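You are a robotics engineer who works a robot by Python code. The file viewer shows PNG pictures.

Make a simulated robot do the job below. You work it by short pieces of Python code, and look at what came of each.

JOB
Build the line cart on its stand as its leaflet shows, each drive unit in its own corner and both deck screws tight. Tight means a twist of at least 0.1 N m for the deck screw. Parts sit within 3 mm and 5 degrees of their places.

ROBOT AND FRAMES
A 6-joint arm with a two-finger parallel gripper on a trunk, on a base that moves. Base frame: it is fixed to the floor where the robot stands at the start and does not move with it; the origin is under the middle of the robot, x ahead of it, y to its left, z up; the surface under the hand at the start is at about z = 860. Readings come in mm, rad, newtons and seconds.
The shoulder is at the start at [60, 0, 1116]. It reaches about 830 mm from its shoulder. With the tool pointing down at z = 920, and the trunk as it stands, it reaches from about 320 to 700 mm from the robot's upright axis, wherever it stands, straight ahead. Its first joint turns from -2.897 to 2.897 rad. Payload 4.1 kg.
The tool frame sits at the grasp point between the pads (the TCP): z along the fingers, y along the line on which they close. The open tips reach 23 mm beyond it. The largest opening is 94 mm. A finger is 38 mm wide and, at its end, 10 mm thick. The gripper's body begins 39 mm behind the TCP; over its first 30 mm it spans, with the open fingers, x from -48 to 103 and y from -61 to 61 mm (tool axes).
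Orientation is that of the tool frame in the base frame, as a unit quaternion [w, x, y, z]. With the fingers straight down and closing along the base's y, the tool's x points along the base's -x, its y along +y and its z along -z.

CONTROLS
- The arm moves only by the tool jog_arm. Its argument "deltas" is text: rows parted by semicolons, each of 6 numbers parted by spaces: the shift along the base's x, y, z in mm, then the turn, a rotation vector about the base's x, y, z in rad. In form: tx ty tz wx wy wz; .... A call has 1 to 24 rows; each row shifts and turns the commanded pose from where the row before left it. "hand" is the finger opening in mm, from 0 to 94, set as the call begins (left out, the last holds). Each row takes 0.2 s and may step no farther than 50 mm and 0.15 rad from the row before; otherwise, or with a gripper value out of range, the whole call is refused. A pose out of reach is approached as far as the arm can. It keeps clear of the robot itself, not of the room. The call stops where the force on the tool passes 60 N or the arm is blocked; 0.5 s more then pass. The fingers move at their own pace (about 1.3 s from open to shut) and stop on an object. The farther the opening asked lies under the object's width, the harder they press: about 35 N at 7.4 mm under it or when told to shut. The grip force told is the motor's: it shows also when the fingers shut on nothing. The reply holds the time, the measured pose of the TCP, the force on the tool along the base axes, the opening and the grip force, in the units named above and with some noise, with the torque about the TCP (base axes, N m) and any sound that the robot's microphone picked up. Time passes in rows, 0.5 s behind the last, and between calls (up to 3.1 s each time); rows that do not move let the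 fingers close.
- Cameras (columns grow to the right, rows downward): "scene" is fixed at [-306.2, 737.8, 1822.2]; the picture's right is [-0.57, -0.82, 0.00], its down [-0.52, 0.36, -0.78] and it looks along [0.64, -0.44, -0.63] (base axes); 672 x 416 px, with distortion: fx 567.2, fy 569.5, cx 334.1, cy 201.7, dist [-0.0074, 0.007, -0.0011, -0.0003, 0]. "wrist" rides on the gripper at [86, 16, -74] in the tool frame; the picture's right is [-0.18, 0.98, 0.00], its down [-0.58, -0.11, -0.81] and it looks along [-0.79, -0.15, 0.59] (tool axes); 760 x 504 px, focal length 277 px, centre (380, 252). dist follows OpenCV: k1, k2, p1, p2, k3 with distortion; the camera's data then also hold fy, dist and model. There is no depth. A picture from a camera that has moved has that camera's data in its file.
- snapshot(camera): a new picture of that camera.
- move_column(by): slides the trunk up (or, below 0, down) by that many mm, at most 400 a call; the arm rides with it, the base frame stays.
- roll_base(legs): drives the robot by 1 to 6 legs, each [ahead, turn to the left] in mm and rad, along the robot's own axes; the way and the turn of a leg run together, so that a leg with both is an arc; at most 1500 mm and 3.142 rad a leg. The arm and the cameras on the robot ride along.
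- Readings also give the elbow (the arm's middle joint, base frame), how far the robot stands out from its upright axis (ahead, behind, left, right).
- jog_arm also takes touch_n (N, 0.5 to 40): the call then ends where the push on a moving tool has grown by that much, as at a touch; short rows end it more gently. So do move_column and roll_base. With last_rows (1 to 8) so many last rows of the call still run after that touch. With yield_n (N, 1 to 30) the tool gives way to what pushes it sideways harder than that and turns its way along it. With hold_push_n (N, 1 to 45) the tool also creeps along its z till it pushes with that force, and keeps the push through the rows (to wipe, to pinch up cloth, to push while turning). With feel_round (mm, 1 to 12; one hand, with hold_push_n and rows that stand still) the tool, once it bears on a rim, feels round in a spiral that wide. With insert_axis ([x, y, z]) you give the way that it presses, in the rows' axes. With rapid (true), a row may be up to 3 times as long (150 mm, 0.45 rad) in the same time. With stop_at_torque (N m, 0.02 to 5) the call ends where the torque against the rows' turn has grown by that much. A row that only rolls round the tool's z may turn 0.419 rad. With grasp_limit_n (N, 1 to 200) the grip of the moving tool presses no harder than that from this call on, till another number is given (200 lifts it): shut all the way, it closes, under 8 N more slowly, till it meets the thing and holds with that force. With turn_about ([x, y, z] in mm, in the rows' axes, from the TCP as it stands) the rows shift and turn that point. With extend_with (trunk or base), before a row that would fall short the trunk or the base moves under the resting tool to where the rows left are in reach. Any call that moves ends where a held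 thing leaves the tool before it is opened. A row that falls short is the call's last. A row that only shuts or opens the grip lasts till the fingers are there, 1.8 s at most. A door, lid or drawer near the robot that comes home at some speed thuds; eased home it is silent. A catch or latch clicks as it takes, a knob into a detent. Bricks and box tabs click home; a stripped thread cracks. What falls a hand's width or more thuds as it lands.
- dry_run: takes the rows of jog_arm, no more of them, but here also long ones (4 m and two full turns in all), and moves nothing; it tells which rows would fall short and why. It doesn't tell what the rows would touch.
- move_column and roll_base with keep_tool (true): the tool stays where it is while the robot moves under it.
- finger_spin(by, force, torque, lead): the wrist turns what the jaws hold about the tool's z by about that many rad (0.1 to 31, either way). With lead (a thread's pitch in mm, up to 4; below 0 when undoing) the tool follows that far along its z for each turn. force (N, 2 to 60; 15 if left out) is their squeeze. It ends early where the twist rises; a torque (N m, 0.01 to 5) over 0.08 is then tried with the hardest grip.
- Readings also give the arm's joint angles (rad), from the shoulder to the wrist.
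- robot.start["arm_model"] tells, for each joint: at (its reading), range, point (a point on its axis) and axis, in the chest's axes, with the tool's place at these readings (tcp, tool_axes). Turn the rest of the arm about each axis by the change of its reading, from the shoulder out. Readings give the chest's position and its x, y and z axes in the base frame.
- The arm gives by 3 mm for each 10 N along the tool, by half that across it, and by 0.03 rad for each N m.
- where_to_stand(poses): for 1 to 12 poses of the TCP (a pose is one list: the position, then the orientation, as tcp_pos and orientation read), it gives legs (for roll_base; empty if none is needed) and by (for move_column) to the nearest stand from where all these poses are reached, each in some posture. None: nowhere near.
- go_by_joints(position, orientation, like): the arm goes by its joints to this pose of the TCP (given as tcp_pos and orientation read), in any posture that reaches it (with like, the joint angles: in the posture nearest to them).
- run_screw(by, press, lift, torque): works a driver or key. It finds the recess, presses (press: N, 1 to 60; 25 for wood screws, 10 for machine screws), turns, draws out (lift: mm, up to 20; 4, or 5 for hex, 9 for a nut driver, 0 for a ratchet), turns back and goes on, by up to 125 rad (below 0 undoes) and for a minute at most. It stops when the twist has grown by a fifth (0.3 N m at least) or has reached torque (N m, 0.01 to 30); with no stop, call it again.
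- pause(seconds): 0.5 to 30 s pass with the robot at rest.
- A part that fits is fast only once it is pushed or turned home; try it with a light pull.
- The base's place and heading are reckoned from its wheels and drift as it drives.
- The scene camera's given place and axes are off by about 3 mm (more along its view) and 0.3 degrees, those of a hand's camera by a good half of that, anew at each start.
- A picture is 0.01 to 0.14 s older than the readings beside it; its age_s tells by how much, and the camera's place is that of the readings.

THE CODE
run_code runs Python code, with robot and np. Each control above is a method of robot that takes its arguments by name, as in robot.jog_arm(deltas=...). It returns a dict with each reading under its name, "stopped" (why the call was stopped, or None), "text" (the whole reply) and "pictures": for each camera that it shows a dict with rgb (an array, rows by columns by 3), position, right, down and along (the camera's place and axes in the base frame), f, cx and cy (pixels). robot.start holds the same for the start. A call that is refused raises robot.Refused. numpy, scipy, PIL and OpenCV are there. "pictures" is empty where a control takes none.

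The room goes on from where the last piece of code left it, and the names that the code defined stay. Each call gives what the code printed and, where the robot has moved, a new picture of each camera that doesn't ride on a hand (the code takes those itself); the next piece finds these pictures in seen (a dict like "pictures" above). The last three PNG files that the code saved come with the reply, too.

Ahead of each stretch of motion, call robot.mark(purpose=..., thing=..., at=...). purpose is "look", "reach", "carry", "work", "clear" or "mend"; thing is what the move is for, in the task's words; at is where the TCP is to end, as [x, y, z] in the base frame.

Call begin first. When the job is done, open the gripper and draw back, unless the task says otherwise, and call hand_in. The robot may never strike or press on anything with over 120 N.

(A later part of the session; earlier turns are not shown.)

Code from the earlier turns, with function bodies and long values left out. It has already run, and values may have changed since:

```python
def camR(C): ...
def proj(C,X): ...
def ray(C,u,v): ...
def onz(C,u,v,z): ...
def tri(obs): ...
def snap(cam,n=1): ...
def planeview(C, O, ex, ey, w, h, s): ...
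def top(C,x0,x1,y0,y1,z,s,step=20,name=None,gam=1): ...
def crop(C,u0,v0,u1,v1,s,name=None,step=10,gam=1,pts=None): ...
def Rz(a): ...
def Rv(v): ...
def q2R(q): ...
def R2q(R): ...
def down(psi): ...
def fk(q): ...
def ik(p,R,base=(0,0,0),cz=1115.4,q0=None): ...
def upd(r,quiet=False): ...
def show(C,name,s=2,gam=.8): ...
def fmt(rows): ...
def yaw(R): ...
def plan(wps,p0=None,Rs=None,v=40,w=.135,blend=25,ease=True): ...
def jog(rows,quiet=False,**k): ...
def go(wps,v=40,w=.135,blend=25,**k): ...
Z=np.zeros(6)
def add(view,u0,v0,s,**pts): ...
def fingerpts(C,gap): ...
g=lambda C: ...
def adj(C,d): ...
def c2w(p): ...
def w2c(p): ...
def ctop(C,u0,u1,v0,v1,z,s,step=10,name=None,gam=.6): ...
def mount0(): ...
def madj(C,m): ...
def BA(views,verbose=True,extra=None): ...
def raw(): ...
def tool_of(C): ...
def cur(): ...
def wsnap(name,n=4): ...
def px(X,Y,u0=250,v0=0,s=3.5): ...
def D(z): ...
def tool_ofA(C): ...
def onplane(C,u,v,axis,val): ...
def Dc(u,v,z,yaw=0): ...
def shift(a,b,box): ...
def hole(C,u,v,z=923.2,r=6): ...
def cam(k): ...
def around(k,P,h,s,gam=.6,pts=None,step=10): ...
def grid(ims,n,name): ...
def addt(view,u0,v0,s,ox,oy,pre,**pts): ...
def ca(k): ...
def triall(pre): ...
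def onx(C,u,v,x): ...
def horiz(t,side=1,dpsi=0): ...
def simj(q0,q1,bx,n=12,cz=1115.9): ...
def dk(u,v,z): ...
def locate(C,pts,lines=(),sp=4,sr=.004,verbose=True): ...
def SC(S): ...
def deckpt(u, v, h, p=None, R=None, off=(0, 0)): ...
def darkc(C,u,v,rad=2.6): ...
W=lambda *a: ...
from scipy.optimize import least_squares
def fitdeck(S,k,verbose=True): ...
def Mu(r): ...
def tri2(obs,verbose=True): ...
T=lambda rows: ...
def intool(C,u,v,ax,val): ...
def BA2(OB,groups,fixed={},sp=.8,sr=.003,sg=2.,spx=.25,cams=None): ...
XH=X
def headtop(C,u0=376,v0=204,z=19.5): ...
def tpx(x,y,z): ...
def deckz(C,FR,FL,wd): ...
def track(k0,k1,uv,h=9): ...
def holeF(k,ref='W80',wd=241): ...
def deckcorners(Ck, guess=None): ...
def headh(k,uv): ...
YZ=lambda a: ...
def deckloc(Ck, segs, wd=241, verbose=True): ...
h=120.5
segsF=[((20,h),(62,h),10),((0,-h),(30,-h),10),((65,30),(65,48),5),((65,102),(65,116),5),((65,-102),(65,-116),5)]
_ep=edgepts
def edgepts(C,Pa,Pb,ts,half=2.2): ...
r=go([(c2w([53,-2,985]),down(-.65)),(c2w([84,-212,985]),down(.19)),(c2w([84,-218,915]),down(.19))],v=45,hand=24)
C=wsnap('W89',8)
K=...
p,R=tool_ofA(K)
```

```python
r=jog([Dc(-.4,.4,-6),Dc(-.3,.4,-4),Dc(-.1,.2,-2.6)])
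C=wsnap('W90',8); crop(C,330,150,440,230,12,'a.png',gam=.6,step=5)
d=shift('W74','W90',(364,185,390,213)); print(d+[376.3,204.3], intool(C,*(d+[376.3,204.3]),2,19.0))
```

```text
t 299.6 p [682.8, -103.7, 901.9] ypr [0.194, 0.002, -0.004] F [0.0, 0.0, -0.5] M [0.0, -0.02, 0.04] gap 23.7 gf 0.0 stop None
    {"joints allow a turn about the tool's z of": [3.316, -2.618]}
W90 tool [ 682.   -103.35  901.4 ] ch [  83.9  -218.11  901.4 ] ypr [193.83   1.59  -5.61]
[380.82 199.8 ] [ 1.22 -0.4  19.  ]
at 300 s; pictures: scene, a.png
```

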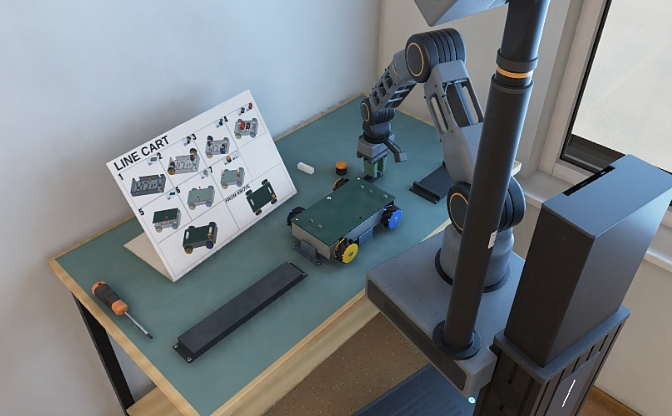

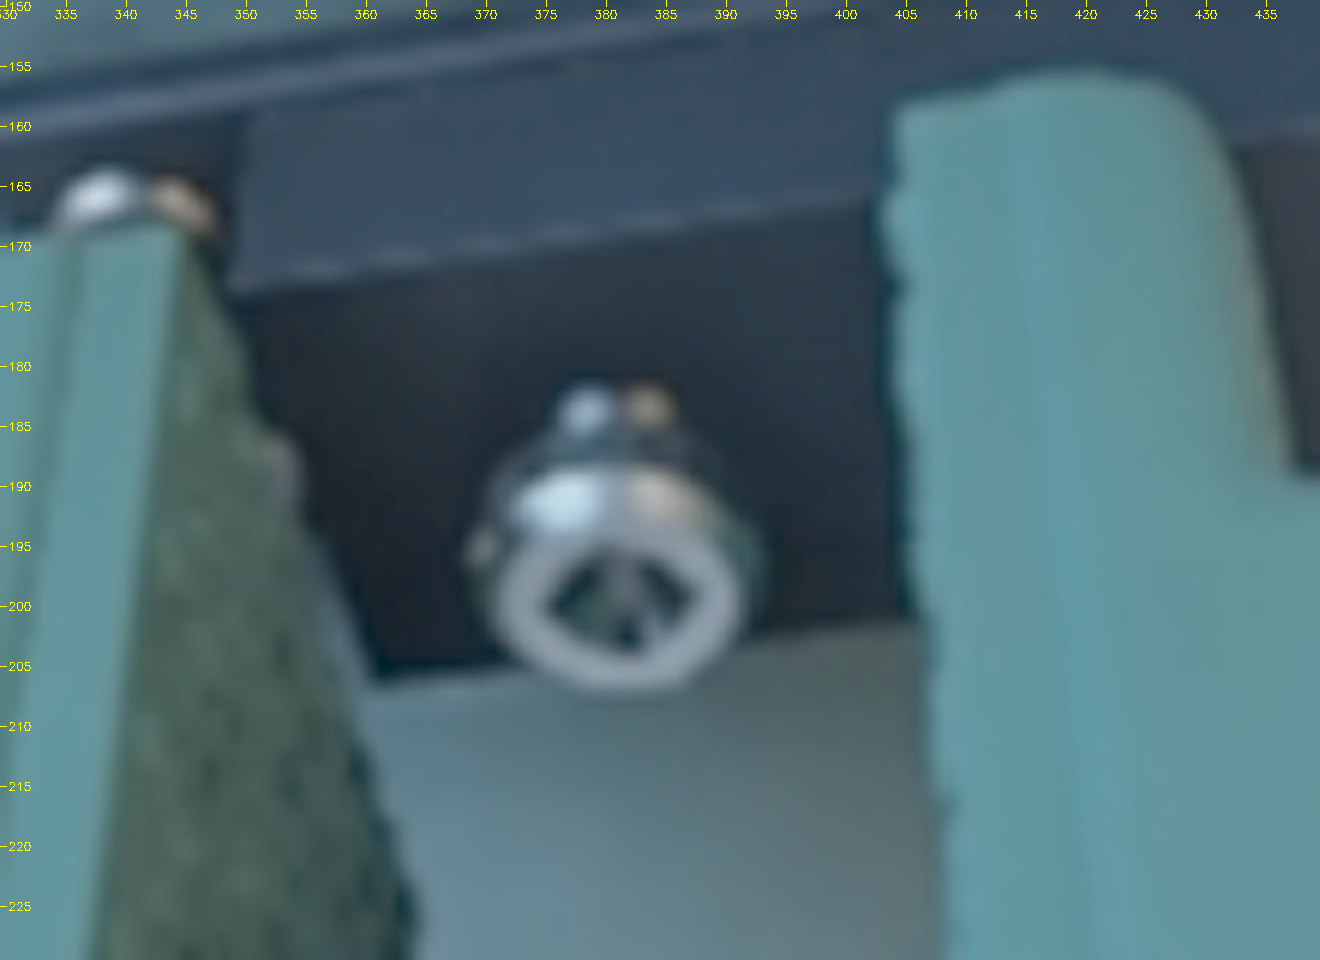

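```python
r=jog([Dc(-.2,0,-1.1),Z,Z,Z,Z],hand=0,grasp_limit_n=28)
C=wsnap('W91'); crop(C,330,150,440,230,10,'a.png',gam=.6,step=5)
```

```text
t 300.8 p [682.7, -103.7, 901.9] ypr [0.194, 0.002, -0.004] F [-0.1, -0.3, 0.0] M [0.0, 0.01, -0.01] gap 9.7 gf 27.2 stop None
    {'mean force': [-0.25, -0.18, 0.32], "joints allow a turn about the tool's z of": [3.316, -2.618]}
W91 tool [ 681.82 -103.28  901.42] ch [  83.73 -218.    901.42] ypr [193.82   1.51  -5.85]
at 301 s; pictures: scene, a.png
```

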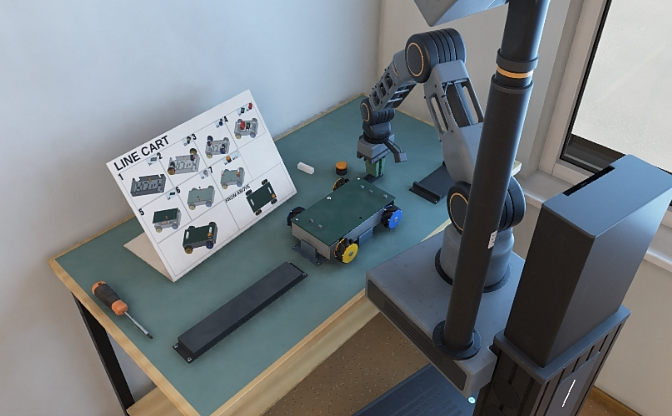

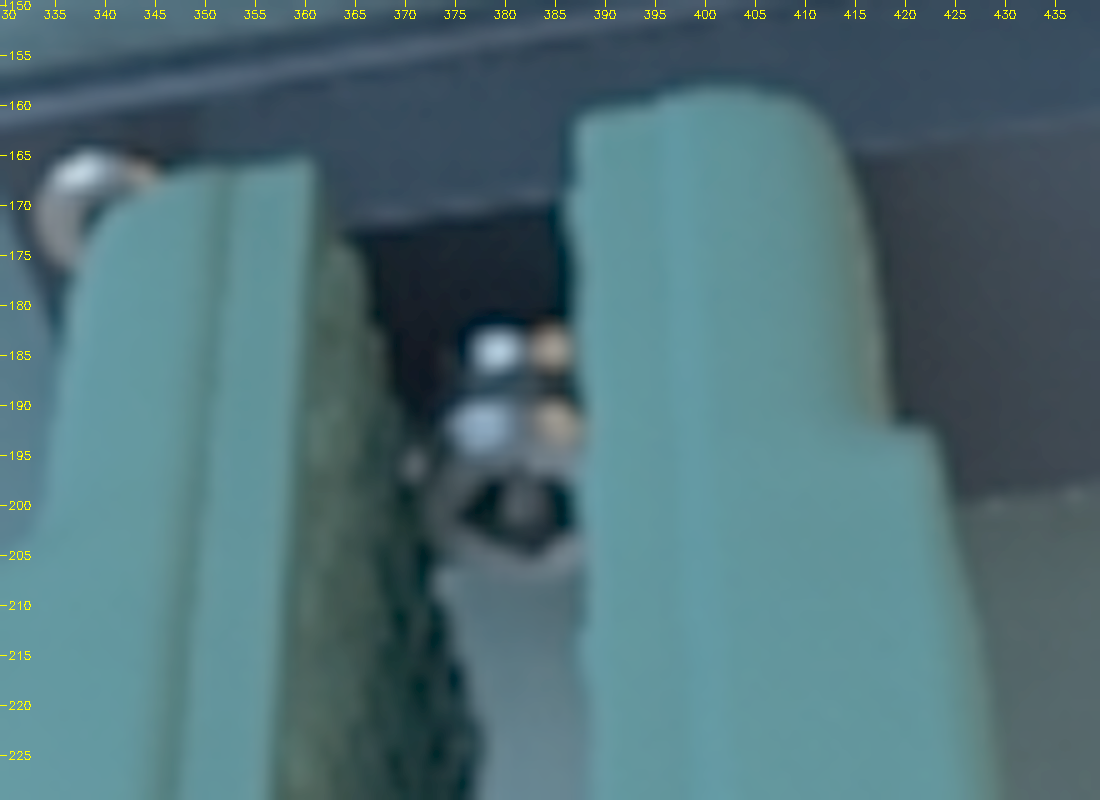

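```python
robot.mark(purpose='carry',thing='deck screw',at=[float(x) for x in c2w([-53.3,0,956])])
p,R=cur()
rows=[D(5),D(10)]+plan([(c2w([83,-215,990]),down(.19)),(c2w([-50,-10,990]),down(.19)),(c2w([-52.5,-1.5,972]),down(.19))],p0=p+[0,0,15],Rs=R,v=40)
d=robot.dry_run(deltas=T(rows))['text']; print(d,len(rows))
if d.startswith('every'):
    r=jog(rows)
    C=wsnap('W92',8); crop(C,350,140,410,220,14,'a.png',gam=.6,step=5); show(C,'b.png')
```

```text
every row is in reach 12
t 303.8 p [505.4, 86.0, 971.5] ypr [0.194, 0.001, 0.008] F [-0.6, -0.2, 0.4] M [-0.01, 0.03, 0.02] gap 9.8 gf 27.6 stop None
    {"joints allow a turn about the tool's z of": [2.793, -3.142]}
W92 tool [505.35  86.09 971.23] ch [-53.36   1.56 971.23] ypr [193.68   1.47   6.19]
at 304 s; pictures: scene, a.png, b.png
```

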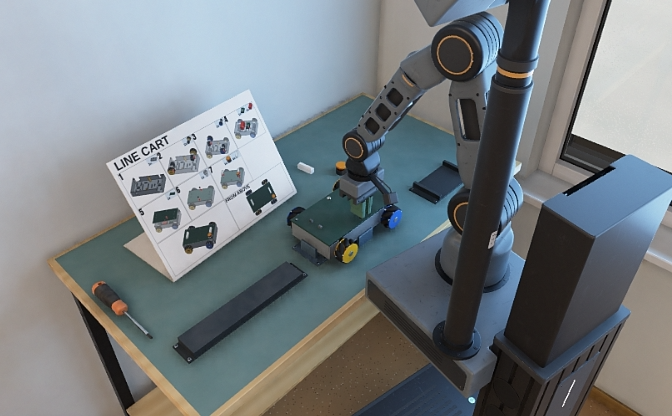

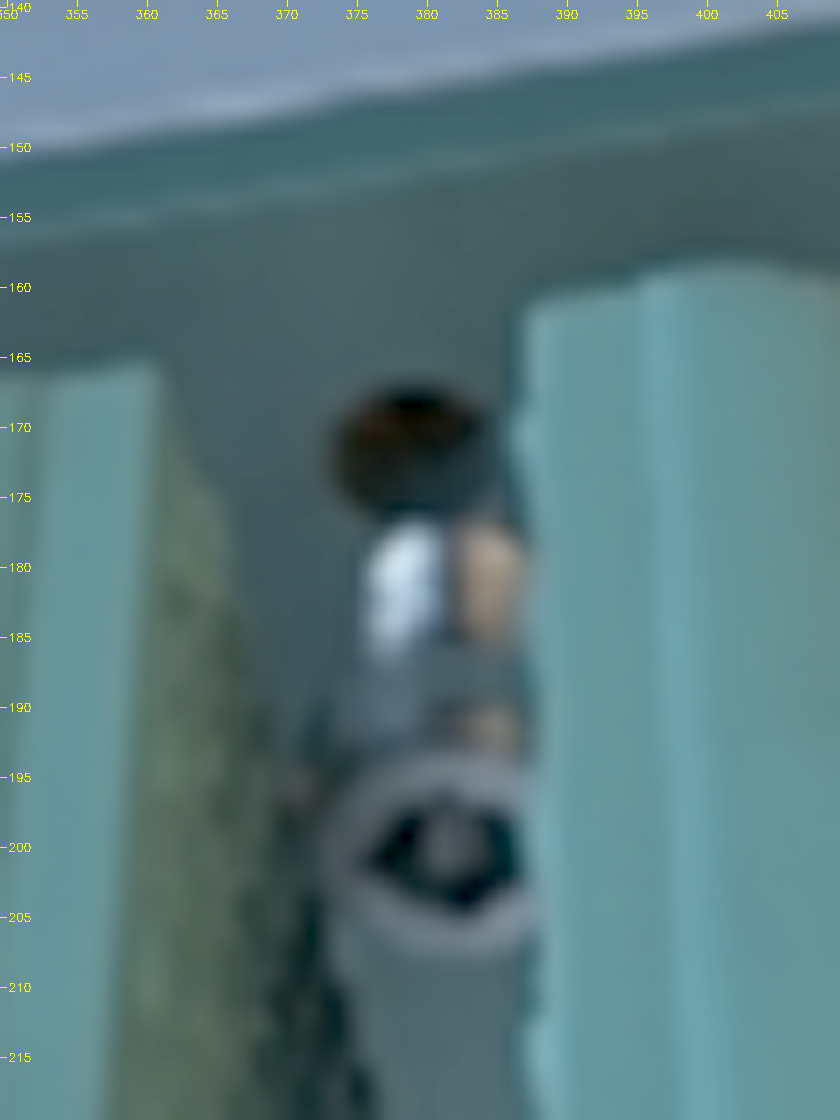

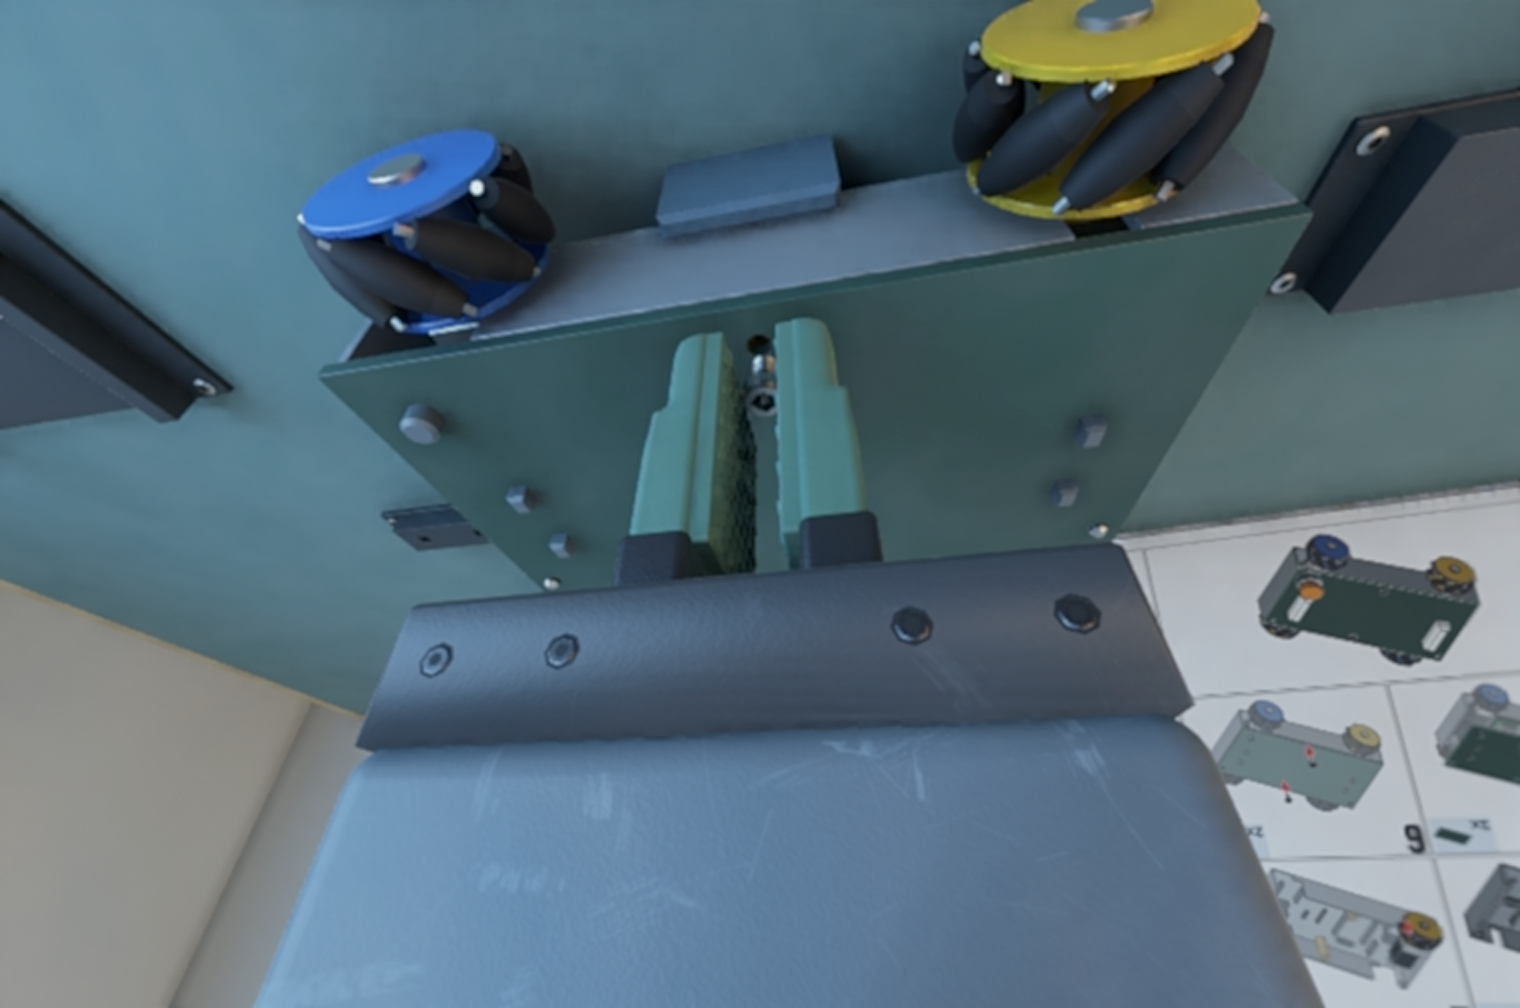

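```python
segsN=[((-30,h),(50,h),12),((-58,-h),(-10,-h),12),((-65,65),(-65,25),6),((-65,-25),(-65,-65),6)]
def deckloc2(Ck,verbose=True):
    K=Ck
    segs=[((-30,h,928.3),(45,h,928.3),12),((-58,-h,928.3),(-15,-h,928.3),12),((-65,68,923.5),(-65,35,923.5),6),((-65,-35,923.5),(-65,-68,923.5),6)]
    return edgeloc(Ck,segs,verbose)
def edgeloc(Ck,segs,verbose=True):
    K=Ck
    for half in (4,2.5):
        L=[]
        for a,b,n in segs:
            Pa,Pb=W(*a),W(*b)
            for e in edgepts(K,Pa,Pb,np.linspace(0,1,n),half=half): L.append((Pa,Pb,tuple(e)))
        def f(d):
            K_=adj(Ck,d); res=[d[:3]/3,d[3:]/.003]
            for Pa,Pb,e in L:
                a_,b_=proj(K_,Pa)[0],proj(K_,Pb)[0]; t=(b_-a_)/np.linalg.norm(b_-a_)
                res.append([((e[0]-a_[0])*t[1]-(e[1]-a_[1])*t[0])/.3])
            return np.concatenate(res)
        s_=least_squares(f,np.zeros(6),loss='cauchy',x_scale=[1,1,1,.003,.003,.003]); K=adj(Ck,s_.x)
    if verbose: print('d',s_.x*[1,1,1,1e3,1e3,1e3],'medres',np.median(abs(s_.fun[6:]))*.3,'tool',w2c(tool_ofA(K)[0]))
    return K
K92=deckloc2(C); p,R=tool_ofA(K92)
HN=onz(K92,379.2,171.9,928.3); print(w2c(HN),R.T@(HN-p))
print(intool(C,381.9,200.4,2,20),intool(C,381.3,181,2,33.3))
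```

```text
d [-1.66 -0.3  -0.38 -0.07 -0.38  1.83] medres 0.07769605621588349 tool [-55.04   1.63 971.09]
[-53.59   0.16 928.3 ] [-1.5  -1.73 42.78]
[-0.16 -0.15 20.  ] [ 0.19 -0.34 33.3 ]
at 304 s; pictures: none, as the robot has not moved
```

```python
r=jog([Dc(.5,-.5,-3),Dc(.4,-.4,-2.5),Dc(.3,-.3,-1.3)])
C=wsnap('W93',8); crop(C,350,140,410,220,12,'a.png',gam=.6,step=5)
K=deckloc2(C); p,R=tool_ofA(K); print(R.T@(HN-p))
```

```text
t 304.7 p [509.0, 83.5, 966.0] ypr [0.194, 0.001, 0.008] F [0.3, 1.2, 0.4] M [-0.05, -0.02, 0.01] gap 9.8 gf 26.9 stop None
    {"joints allow a turn about the tool's z of": [2.793, -2.967]}
W93 tool [509.89  84.2  966.11] ch [-49.26  -1.16 966.11] ypr [192.52  -0.79   7.44]
d [-1.66  0.2  -0.07 -1.16  0.97  5.2 ] medres 0.08163882762063591 tool [-50.9   -0.35 966.15]
[ 2.67  0.29 37.85]
at 305 s; pictures: scene, a.png
```

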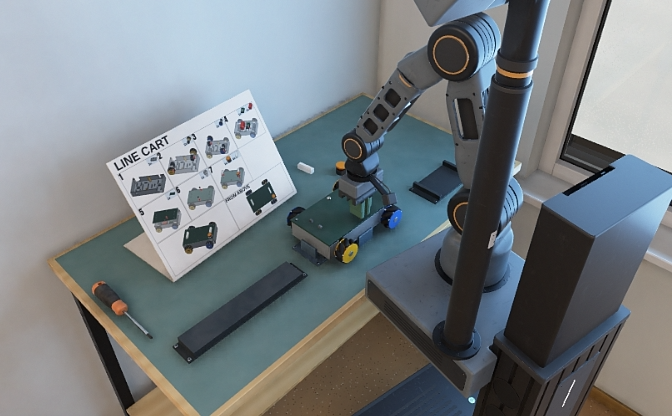

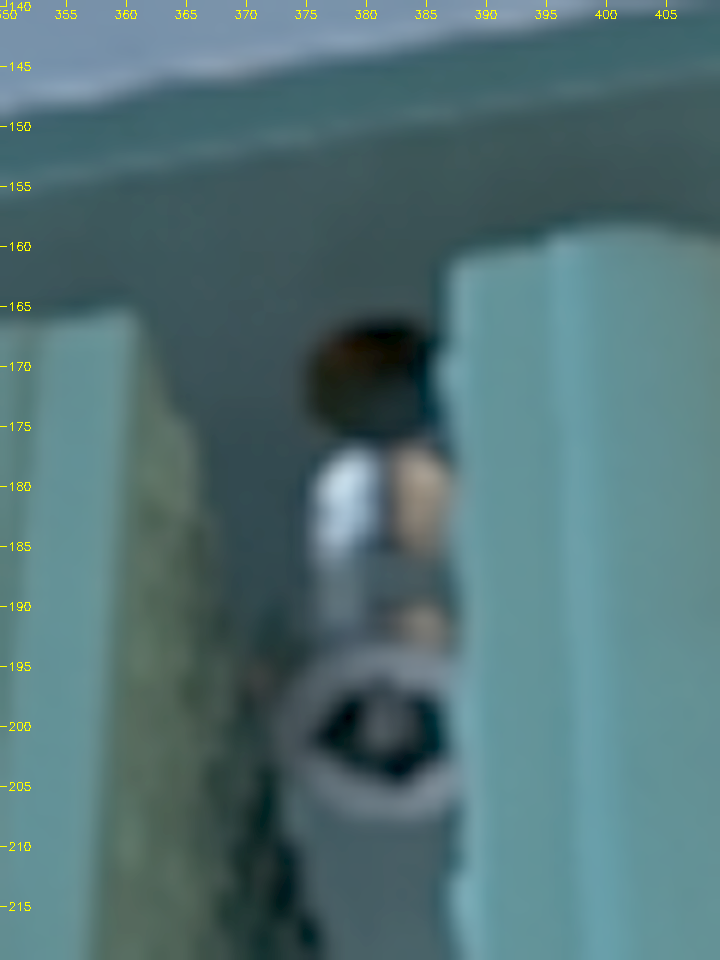

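```python
r=jog([Dc(-1.4,.3,-1.3),Dc(-1.2,.2,-1.2)])
C=wsnap('W94',8); crop(C,350,140,410,220,12,'a.png',gam=.6,step=5)
K=deckloc2(C); p,R=tool_ofA(K); print(R.T@(HN-p))
```

```text
t 305.5 p [505.9, 85.0, 963.9] ypr [0.194, 0.001, 0.008] F [1.0, 0.7, 0.4] M [0.01, 0.0, 0.01] gap 9.8 gf 27.1 stop None
    {"joints allow a turn about the tool's z of": [2.793, -2.967]}
W94 tool [506.83  84.05 962.84] ch [-52.3   -0.73 962.84] ypr [195.53   1.53   6.15]
d [-1.14  0.4  -0.14  1.03  0.06  2.04] medres 0.0796936863603736 tool [-53.32   0.04 962.89]
[ 0.21 -0.12 34.59]
at 305 s; pictures: scene, a.png
```

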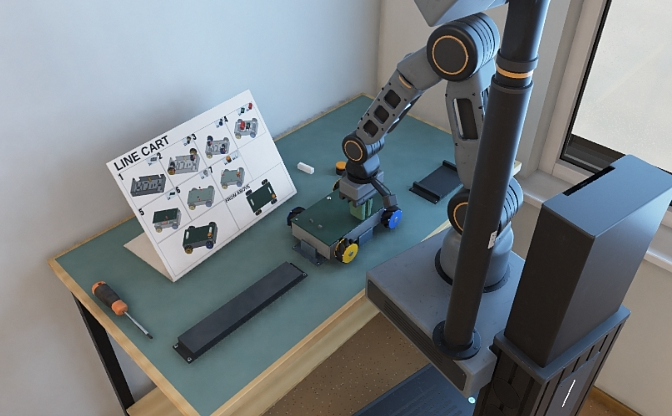

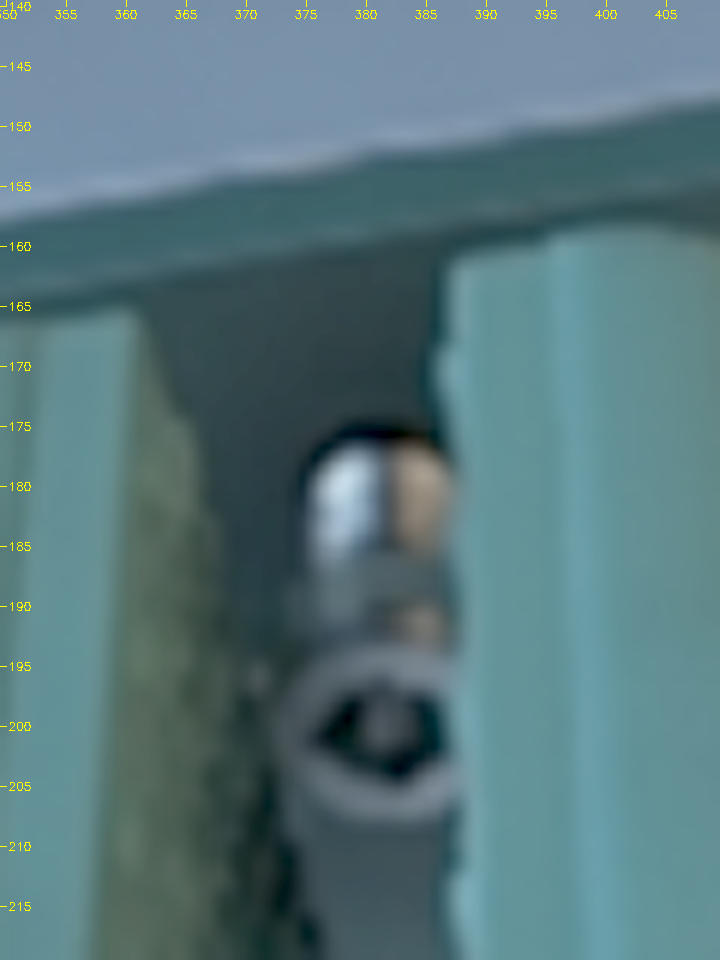

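```python
r=jog([D(-1.1)]*7,touch_n=3)
C=wsnap('W95',8); crop(C,350,140,410,220,12,'a.png',gam=.6,step=5)
K=deckloc2(C); p,R=tool_ofA(K); print(R.T@(HN-p))
print(robot.dry_run(deltas=T([YZ(.4)]*6+[YZ(-.4)]*12))['text'])
```

```text
t 307.1 p [506.2, 83.9, 958.0] ypr [0.194, -0.001, 0.006] F [-0.3, 0.3, 1.2] M [-0.03, 0.04, 0.01] gap 9.3 gf 26.2 stop stopped in row 6: the force on the tool changed by as much as was asked; the commanded pose now lies on the row's line, as far along as the tool got
    {"joints allow a turn about the tool's z of": [2.793, -2.967], 'stopped in row 6': "the force on the tool changed by as much as was asked; the commanded pose now lies on the row's line, as far along as the tool got"}
STOPPED stopped in row 6: the force on the tool changed by as much as was asked; the commanded pose now lies on the row's line, as far along as the tool got
W95 tool [505.46  86.43 957.47] ch [-53.18   1.88 957.47] ypr [193.07   1.4    5.21]
d [-0.12 -3.07  0.04  1.07 -0.14  8.36] medres 0.07287568196696781 tool [-53.77  -0.37 957.71]
[-0.22  0.35 29.41]
every row is in reach
at 307 s; pictures: scene, a.png
```

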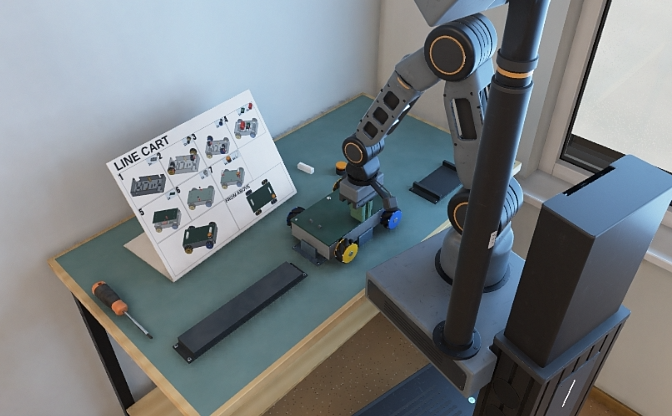

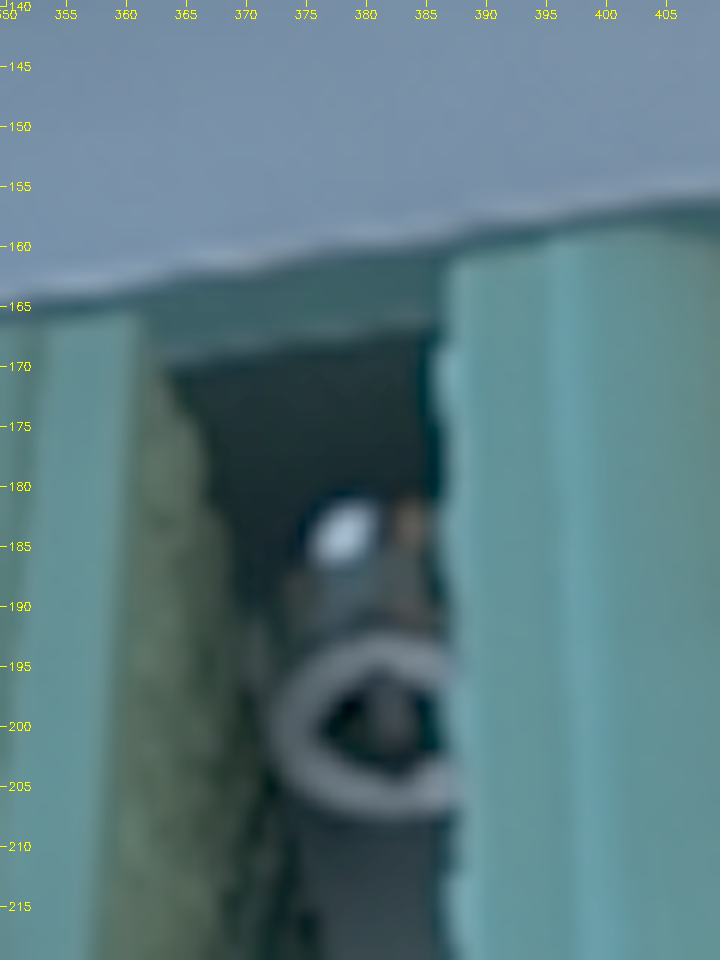

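```python
robot.mark(purpose='work',thing='deck screw',at=[506.3,84.5,952.])
r=jog([Dc(.3,.2,0),Z,Z,Dc(.2,.2,-1.5),D(-1.3)],hand=17)
C=wsnap('W96',8); crop(C,350,150,410,220,14,'a.png',gam=.6,step=5)
K=deckloc2(C); p,R=tool_ofA(K); print(R.T@(HN-p))
```

```text
t 308.6 p [505.5, 84.7, 954.1] ypr [0.188, 0.001, 0.006] F [0.6, -0.2, 0.3] M [0.01, 0.0, -0.01] gap 17.3 gf 0.1 stop None
    {"joints allow a turn about the tool's z of": [2.793, -2.967]}
W96 tool [504.95  84.84 955.03] ch [-53.99   0.41 955.03] ypr [189.73   1.43   6.62]
d [ 0.35 -1.2   0.07 -0.33 -0.33  6.93] medres 0.10079087052735902 tool [-53.79  -0.32 955.33]
[-0.24  0.31 27.03]
at 309 s; pictures: scene, a.png
```

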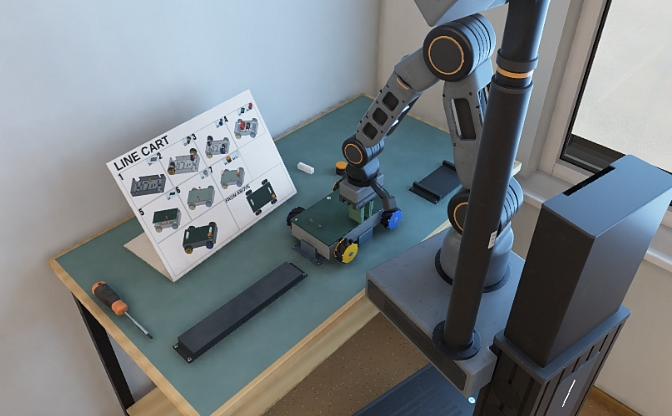

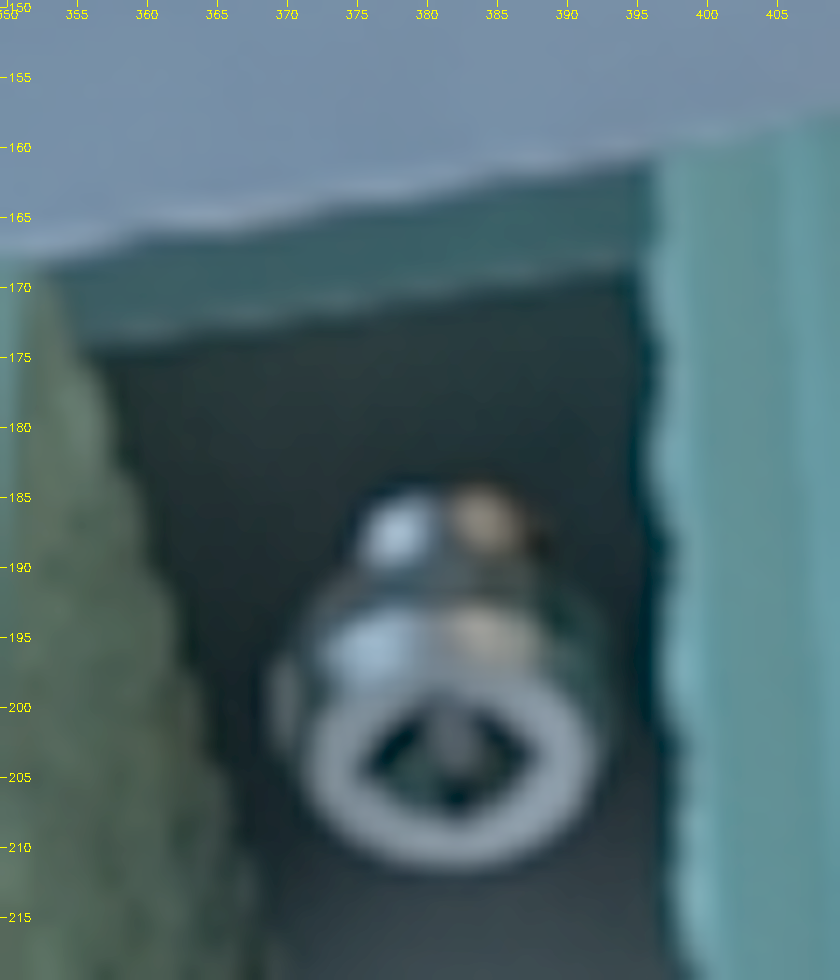

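```python
r=jog([Z],hand=0,grasp_limit_n=25)
r=jog([Z,Z]+[YZ(.4)]*6+[Z]+[YZ(-.4)]*12,hold_push_n=6)
r=jog([D(1.5),D(1.5),Z,Z,Z,Z])
C=wsnap('W97',8); crop(C,350,150,410,220,14,'a.png',gam=.6,step=5); show(C,'b.png')
```

```text
t 309.9 p [506.1, 84.4, 954.3] ypr [0.188, 0.001, 0.006] F [0.4, -1.2, 0.2] M [-0.03, -0.01, 0.01] gap 9.9 gf 21.6 stop None
    {'mean force': [-0.06, 0.4, 0.28], "joints allow a turn about the tool's z of": [2.793, -2.967]}
t 315.1 p [504.2, 84.6, 951.4] ypr [-2.208, -0.006, -0.001] F [-3.3, -0.1, 6.0] M [0.01, 0.09, 0.03] gap 9.8 gf 22.0 stop None
    {"joints allow a turn about the tool's z of": [0.524, -5.411]}
t 316.4 p [504.2, 84.6, 951.4] ypr [-2.208, -0.007, 0.001] F [-2.3, -0.6, 0.3] M [0.04, 0.03, 0.03] gap 9.8 gf 21.8 stop None
    {'mean force': [-3.25, -0.81, 0.01], "joints allow a turn about the tool's z of": [0.524, -5.411]}
W97 tool [504.21  84.   952.22] ch [-54.88  -0.27 952.22] ypr [-2208.79    -5.49     0.89]
at 316 s; pictures: scene, a.png, b.png
```

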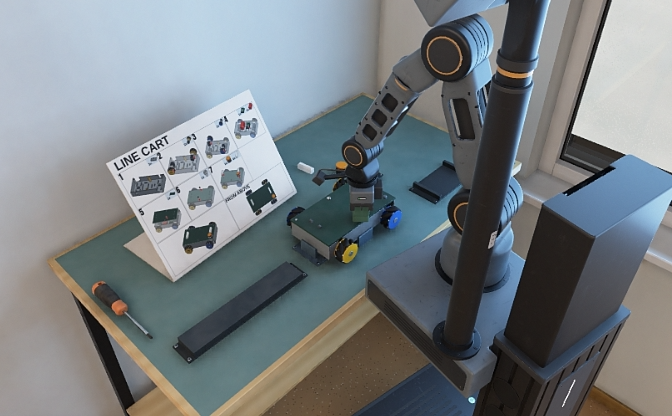

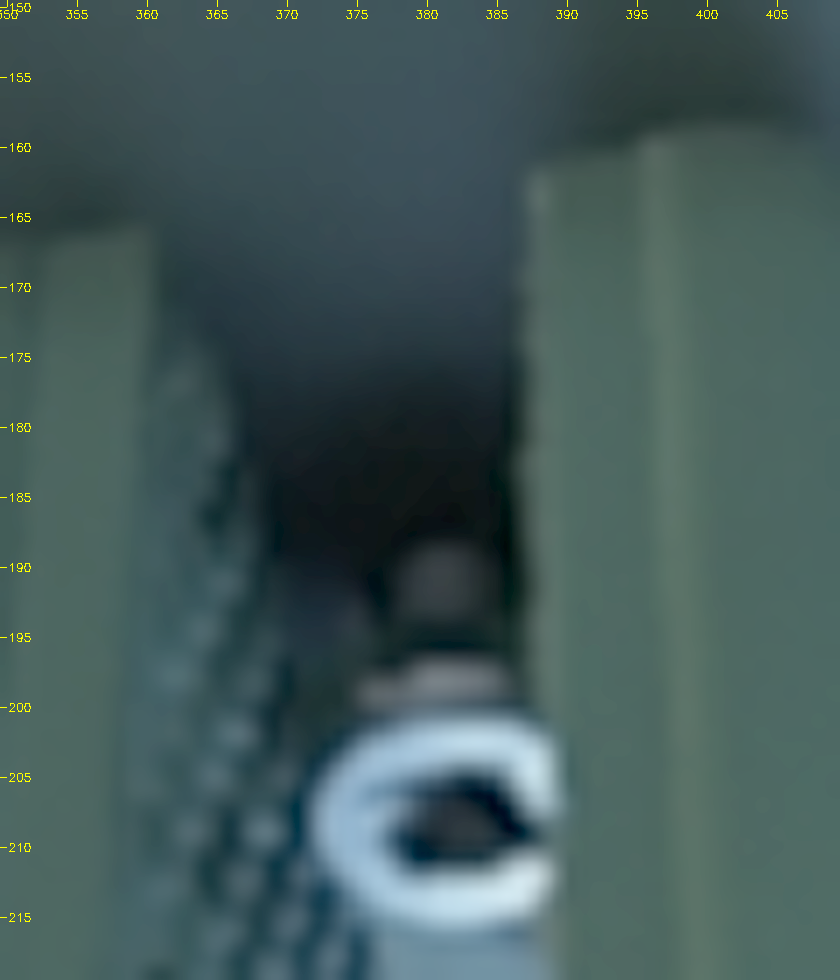

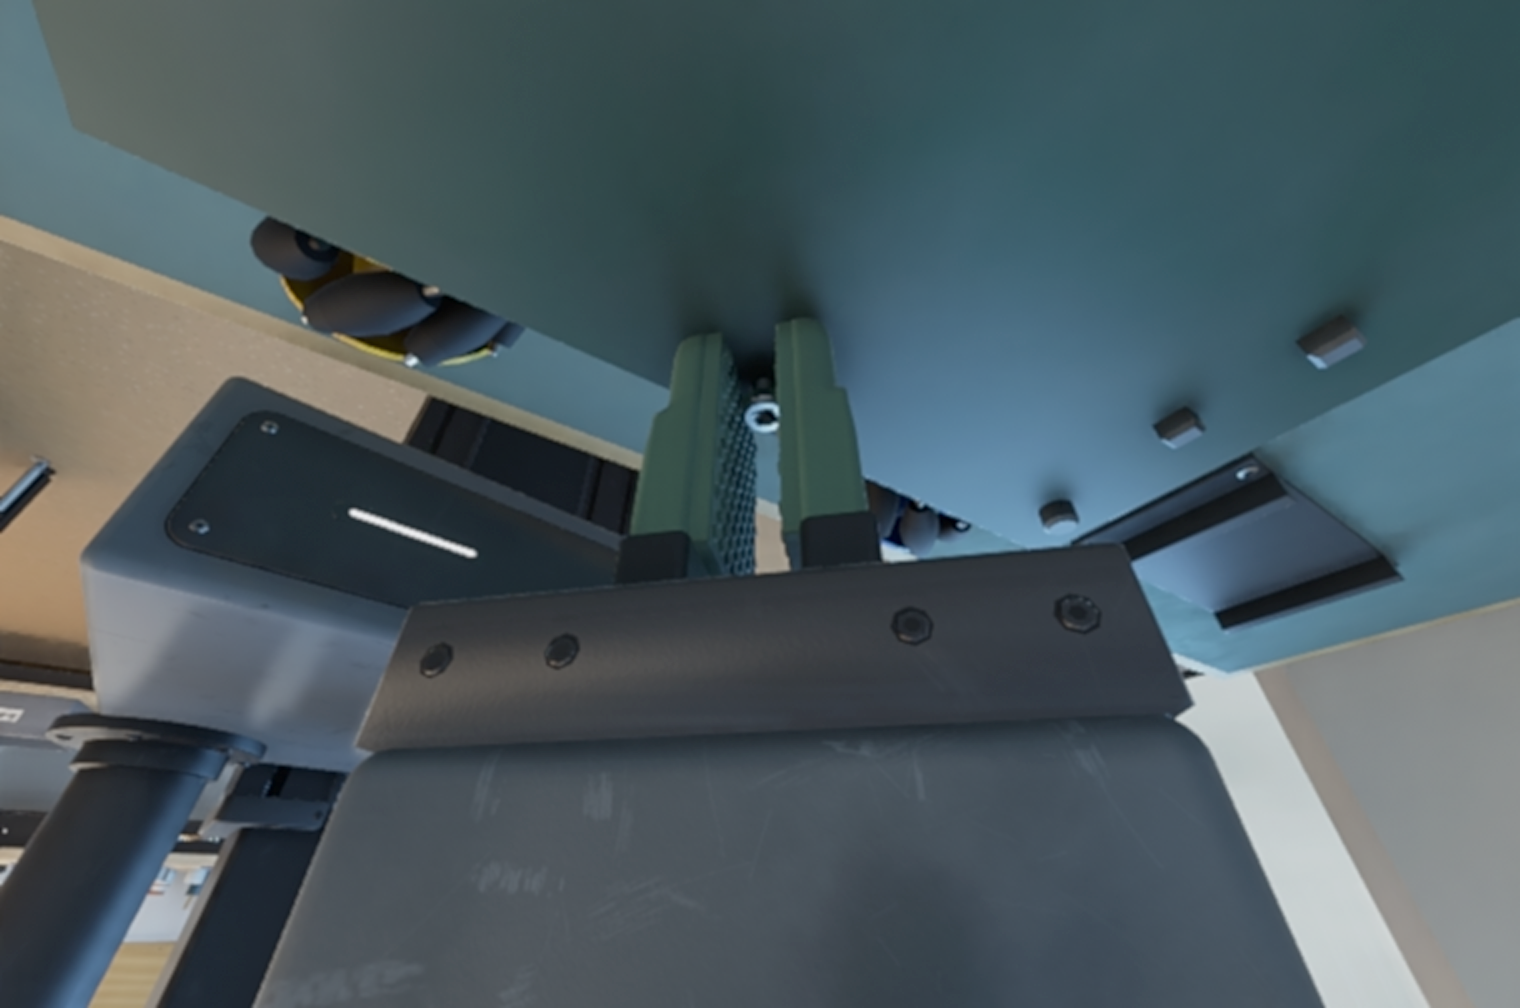

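```python
r=jog([Dc(-.6,0,1.3),Z,Z,Z,Z])
C=wsnap('W98',8); print(shift('W97','W98',(500,150,700,280)),shift('W97','W98',(370,195,389,218)))
```

```text
t 317.5 p [504.2, 84.6, 951.4] ypr [-2.213, -0.004, 0.003] F [-0.4, -0.8, -4.4] M [0.01, 0.04, 0.0] gap 9.8 gf 21.6 stop None
    {'mean force': [-0.37, 0.63, -3.24], "joints allow a turn about the tool's z of": [0.524, -5.411]}
W98 tool [504.15  84.08 952.22] ch [-54.92  -0.18 952.22] ypr [-2211.67    -4.72     2.25]
[ 0.41 -0.45] [-0.05 -0.03]
at 318 s; pictures: scene
```

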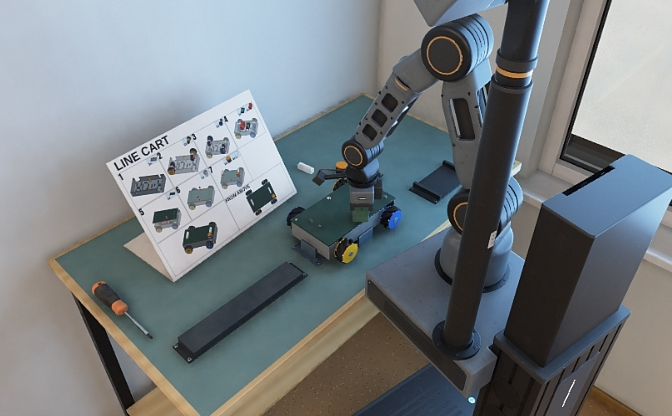

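```python
r=jog([Z,Z]+[YZ(.4)]*6,hand=18,grasp_limit_n=200)
C=wsnap('W99',8); crop(C,350,150,410,220,14,'a.png',gam=.6,step=5)
K=deckloc2(C); p,R=tool_ofA(K); print(R.T@(HN-p))
```

```text
t 320.1 p [505.1, 83.5, 954.9] ypr [0.194, -0.003, 0.006] F [0.2, -0.8, 0.0] M [-0.02, 0.04, -0.02] gap 17.9 gf 0.2 stop None
    {"joints allow a turn about the tool's z of": [2.793, -2.967]}
W99 tool [504.96  84.45 953.71] ch [-54.06   0.02 953.71] ypr [194.63  -2.27   3.08]
d [-0.42 -0.74  0.53  1.32  0.51  0.3 ] medres 0.08270175930686818 tool [-54.65  -0.54 954.4 ]
[-1.01  0.59 26.1 ]
at 320 s; pictures: scene, a.png
```

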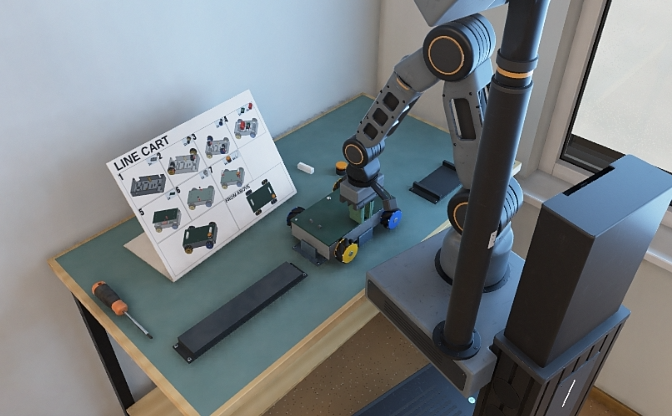

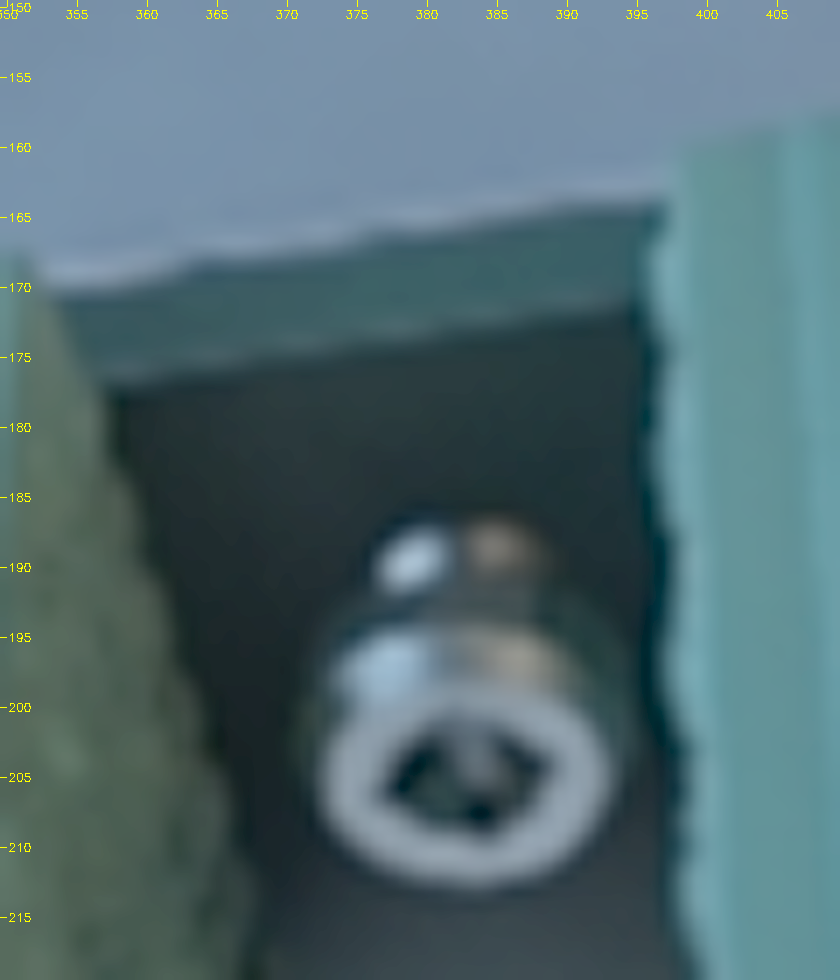

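```python
r=robot.finger_spin(by=12.6,force=15,lead=0.7,torque=0.18); upd(r)
C=wsnap('W100',8); crop(C,350,150,410,220,14,'a.png',gam=.6,step=5)
K=deckloc2(C); p,R=tool_ofA(K); print(R.T@(HN-p))
```

```text
t 351.3 p [504.4, 84.1, 952.5] ypr [0.142, 0.006, 0.0] F [-0.3, 0.3, 0.6] M [0.0, 0.03, -0.02] gap 17.9 gf 0.1 stop None
    {'mean force': [0.11, -0.39, 0.11], 'fingers rolled': 12.601, 'strokes': 6}
W100 tool [504.81  84.98 952.69] ch [-54.1    0.57 952.69] ypr [145.23   9.96  -0.14]
d [-0.21 -1.12 -0.44  0.12 -0.75  5.39] medres 0.09322211106913507 tool [-54.37  -0.07 952.52]
[-1.    0.27 24.21]
at 351 s; pictures: scene, a.png
```

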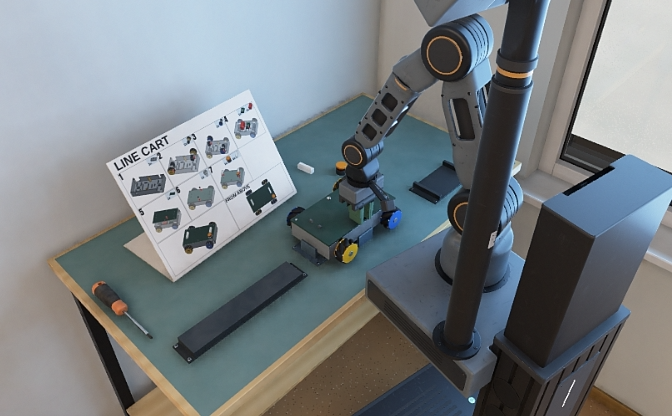

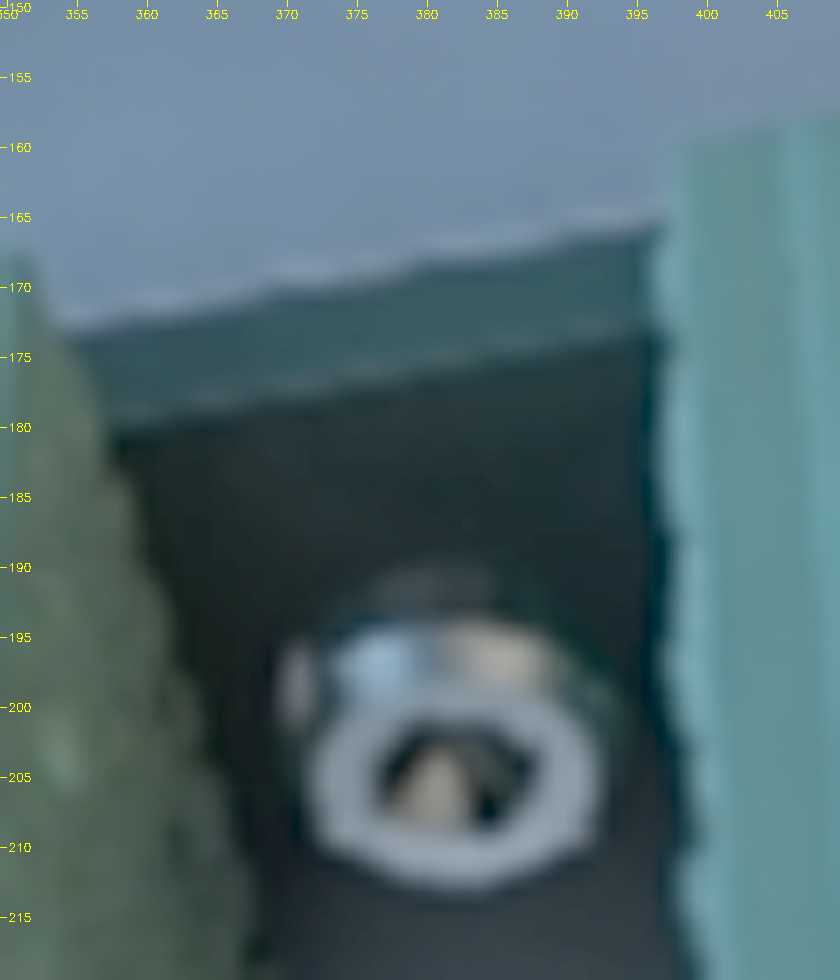

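```python
r=robot.finger_spin(by=20,force=15,lead=0.15,torque=0.18); print(r['text']); upd(r)
C=wsnap('W101',8); crop(C,350,150,410,220,14,'a.png',gam=.6,step=5); show(C,'b.png')
K=deckloc2(C); p,R=tool_ofA(K); print(R.T@(HN-p))
```

```text
t: 410.7
tcp_pos: [504.5, 83.8, 952.2]
orientation: [-0.004, -0.086, 0.996, 0.001]
contact_force: [0.2, -1.4, -0.8]
mean force: [-0.4, -0.24, 0.06]
moment: [-0.04, 0.0, -0.02]
finger_gap: 17.6
gripper_force: 0.2
joint angles: [-0.295, 0.23, 0.0, 2.435, 0.005, 0.487, 0.115]
elbow: [329.7, 29.3, 1414.0]
trunk travel left (down, up): [-546.0, 44.0]
robot x, y, heading: [163.5, -1.6, -0.002]
stands out: [393.0, 255.0, 276.0, 268.0]
chest position: [164.8, 0.6, 1116.5]
chest axes: [[1.0, -0.0031, 0.0], [0.0031, 1.0, -0.0001], [0.0, 0.0001, 1.0]]
fingers rolled: 11.484
strokes: 13
t 410.7 p [504.5, 83.8, 952.2] ypr [0.172, 0.008, 0.003] F [0.2, -1.4, -0.8] M [-0.04, 0.0, -0.02] gap 17.6 gf 0.2 stop None
    {'mean force': [-0.4, -0.24, 0.06], 'fingers rolled': 11.484, 'strokes': 13}
W101 tool [504.61  84.61 953.18] ch [-54.37   0.25 953.18] ypr [173.9   10.72   1.59]
d [ 0.02 -0.66 -1.22  0.02 -0.7   3.66] medres 0.08460858538630413 tool [-54.38  -0.13 952.24]
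[-1.03  0.27 23.93]
at 411 s; pictures: scene, a.png, b.png
```

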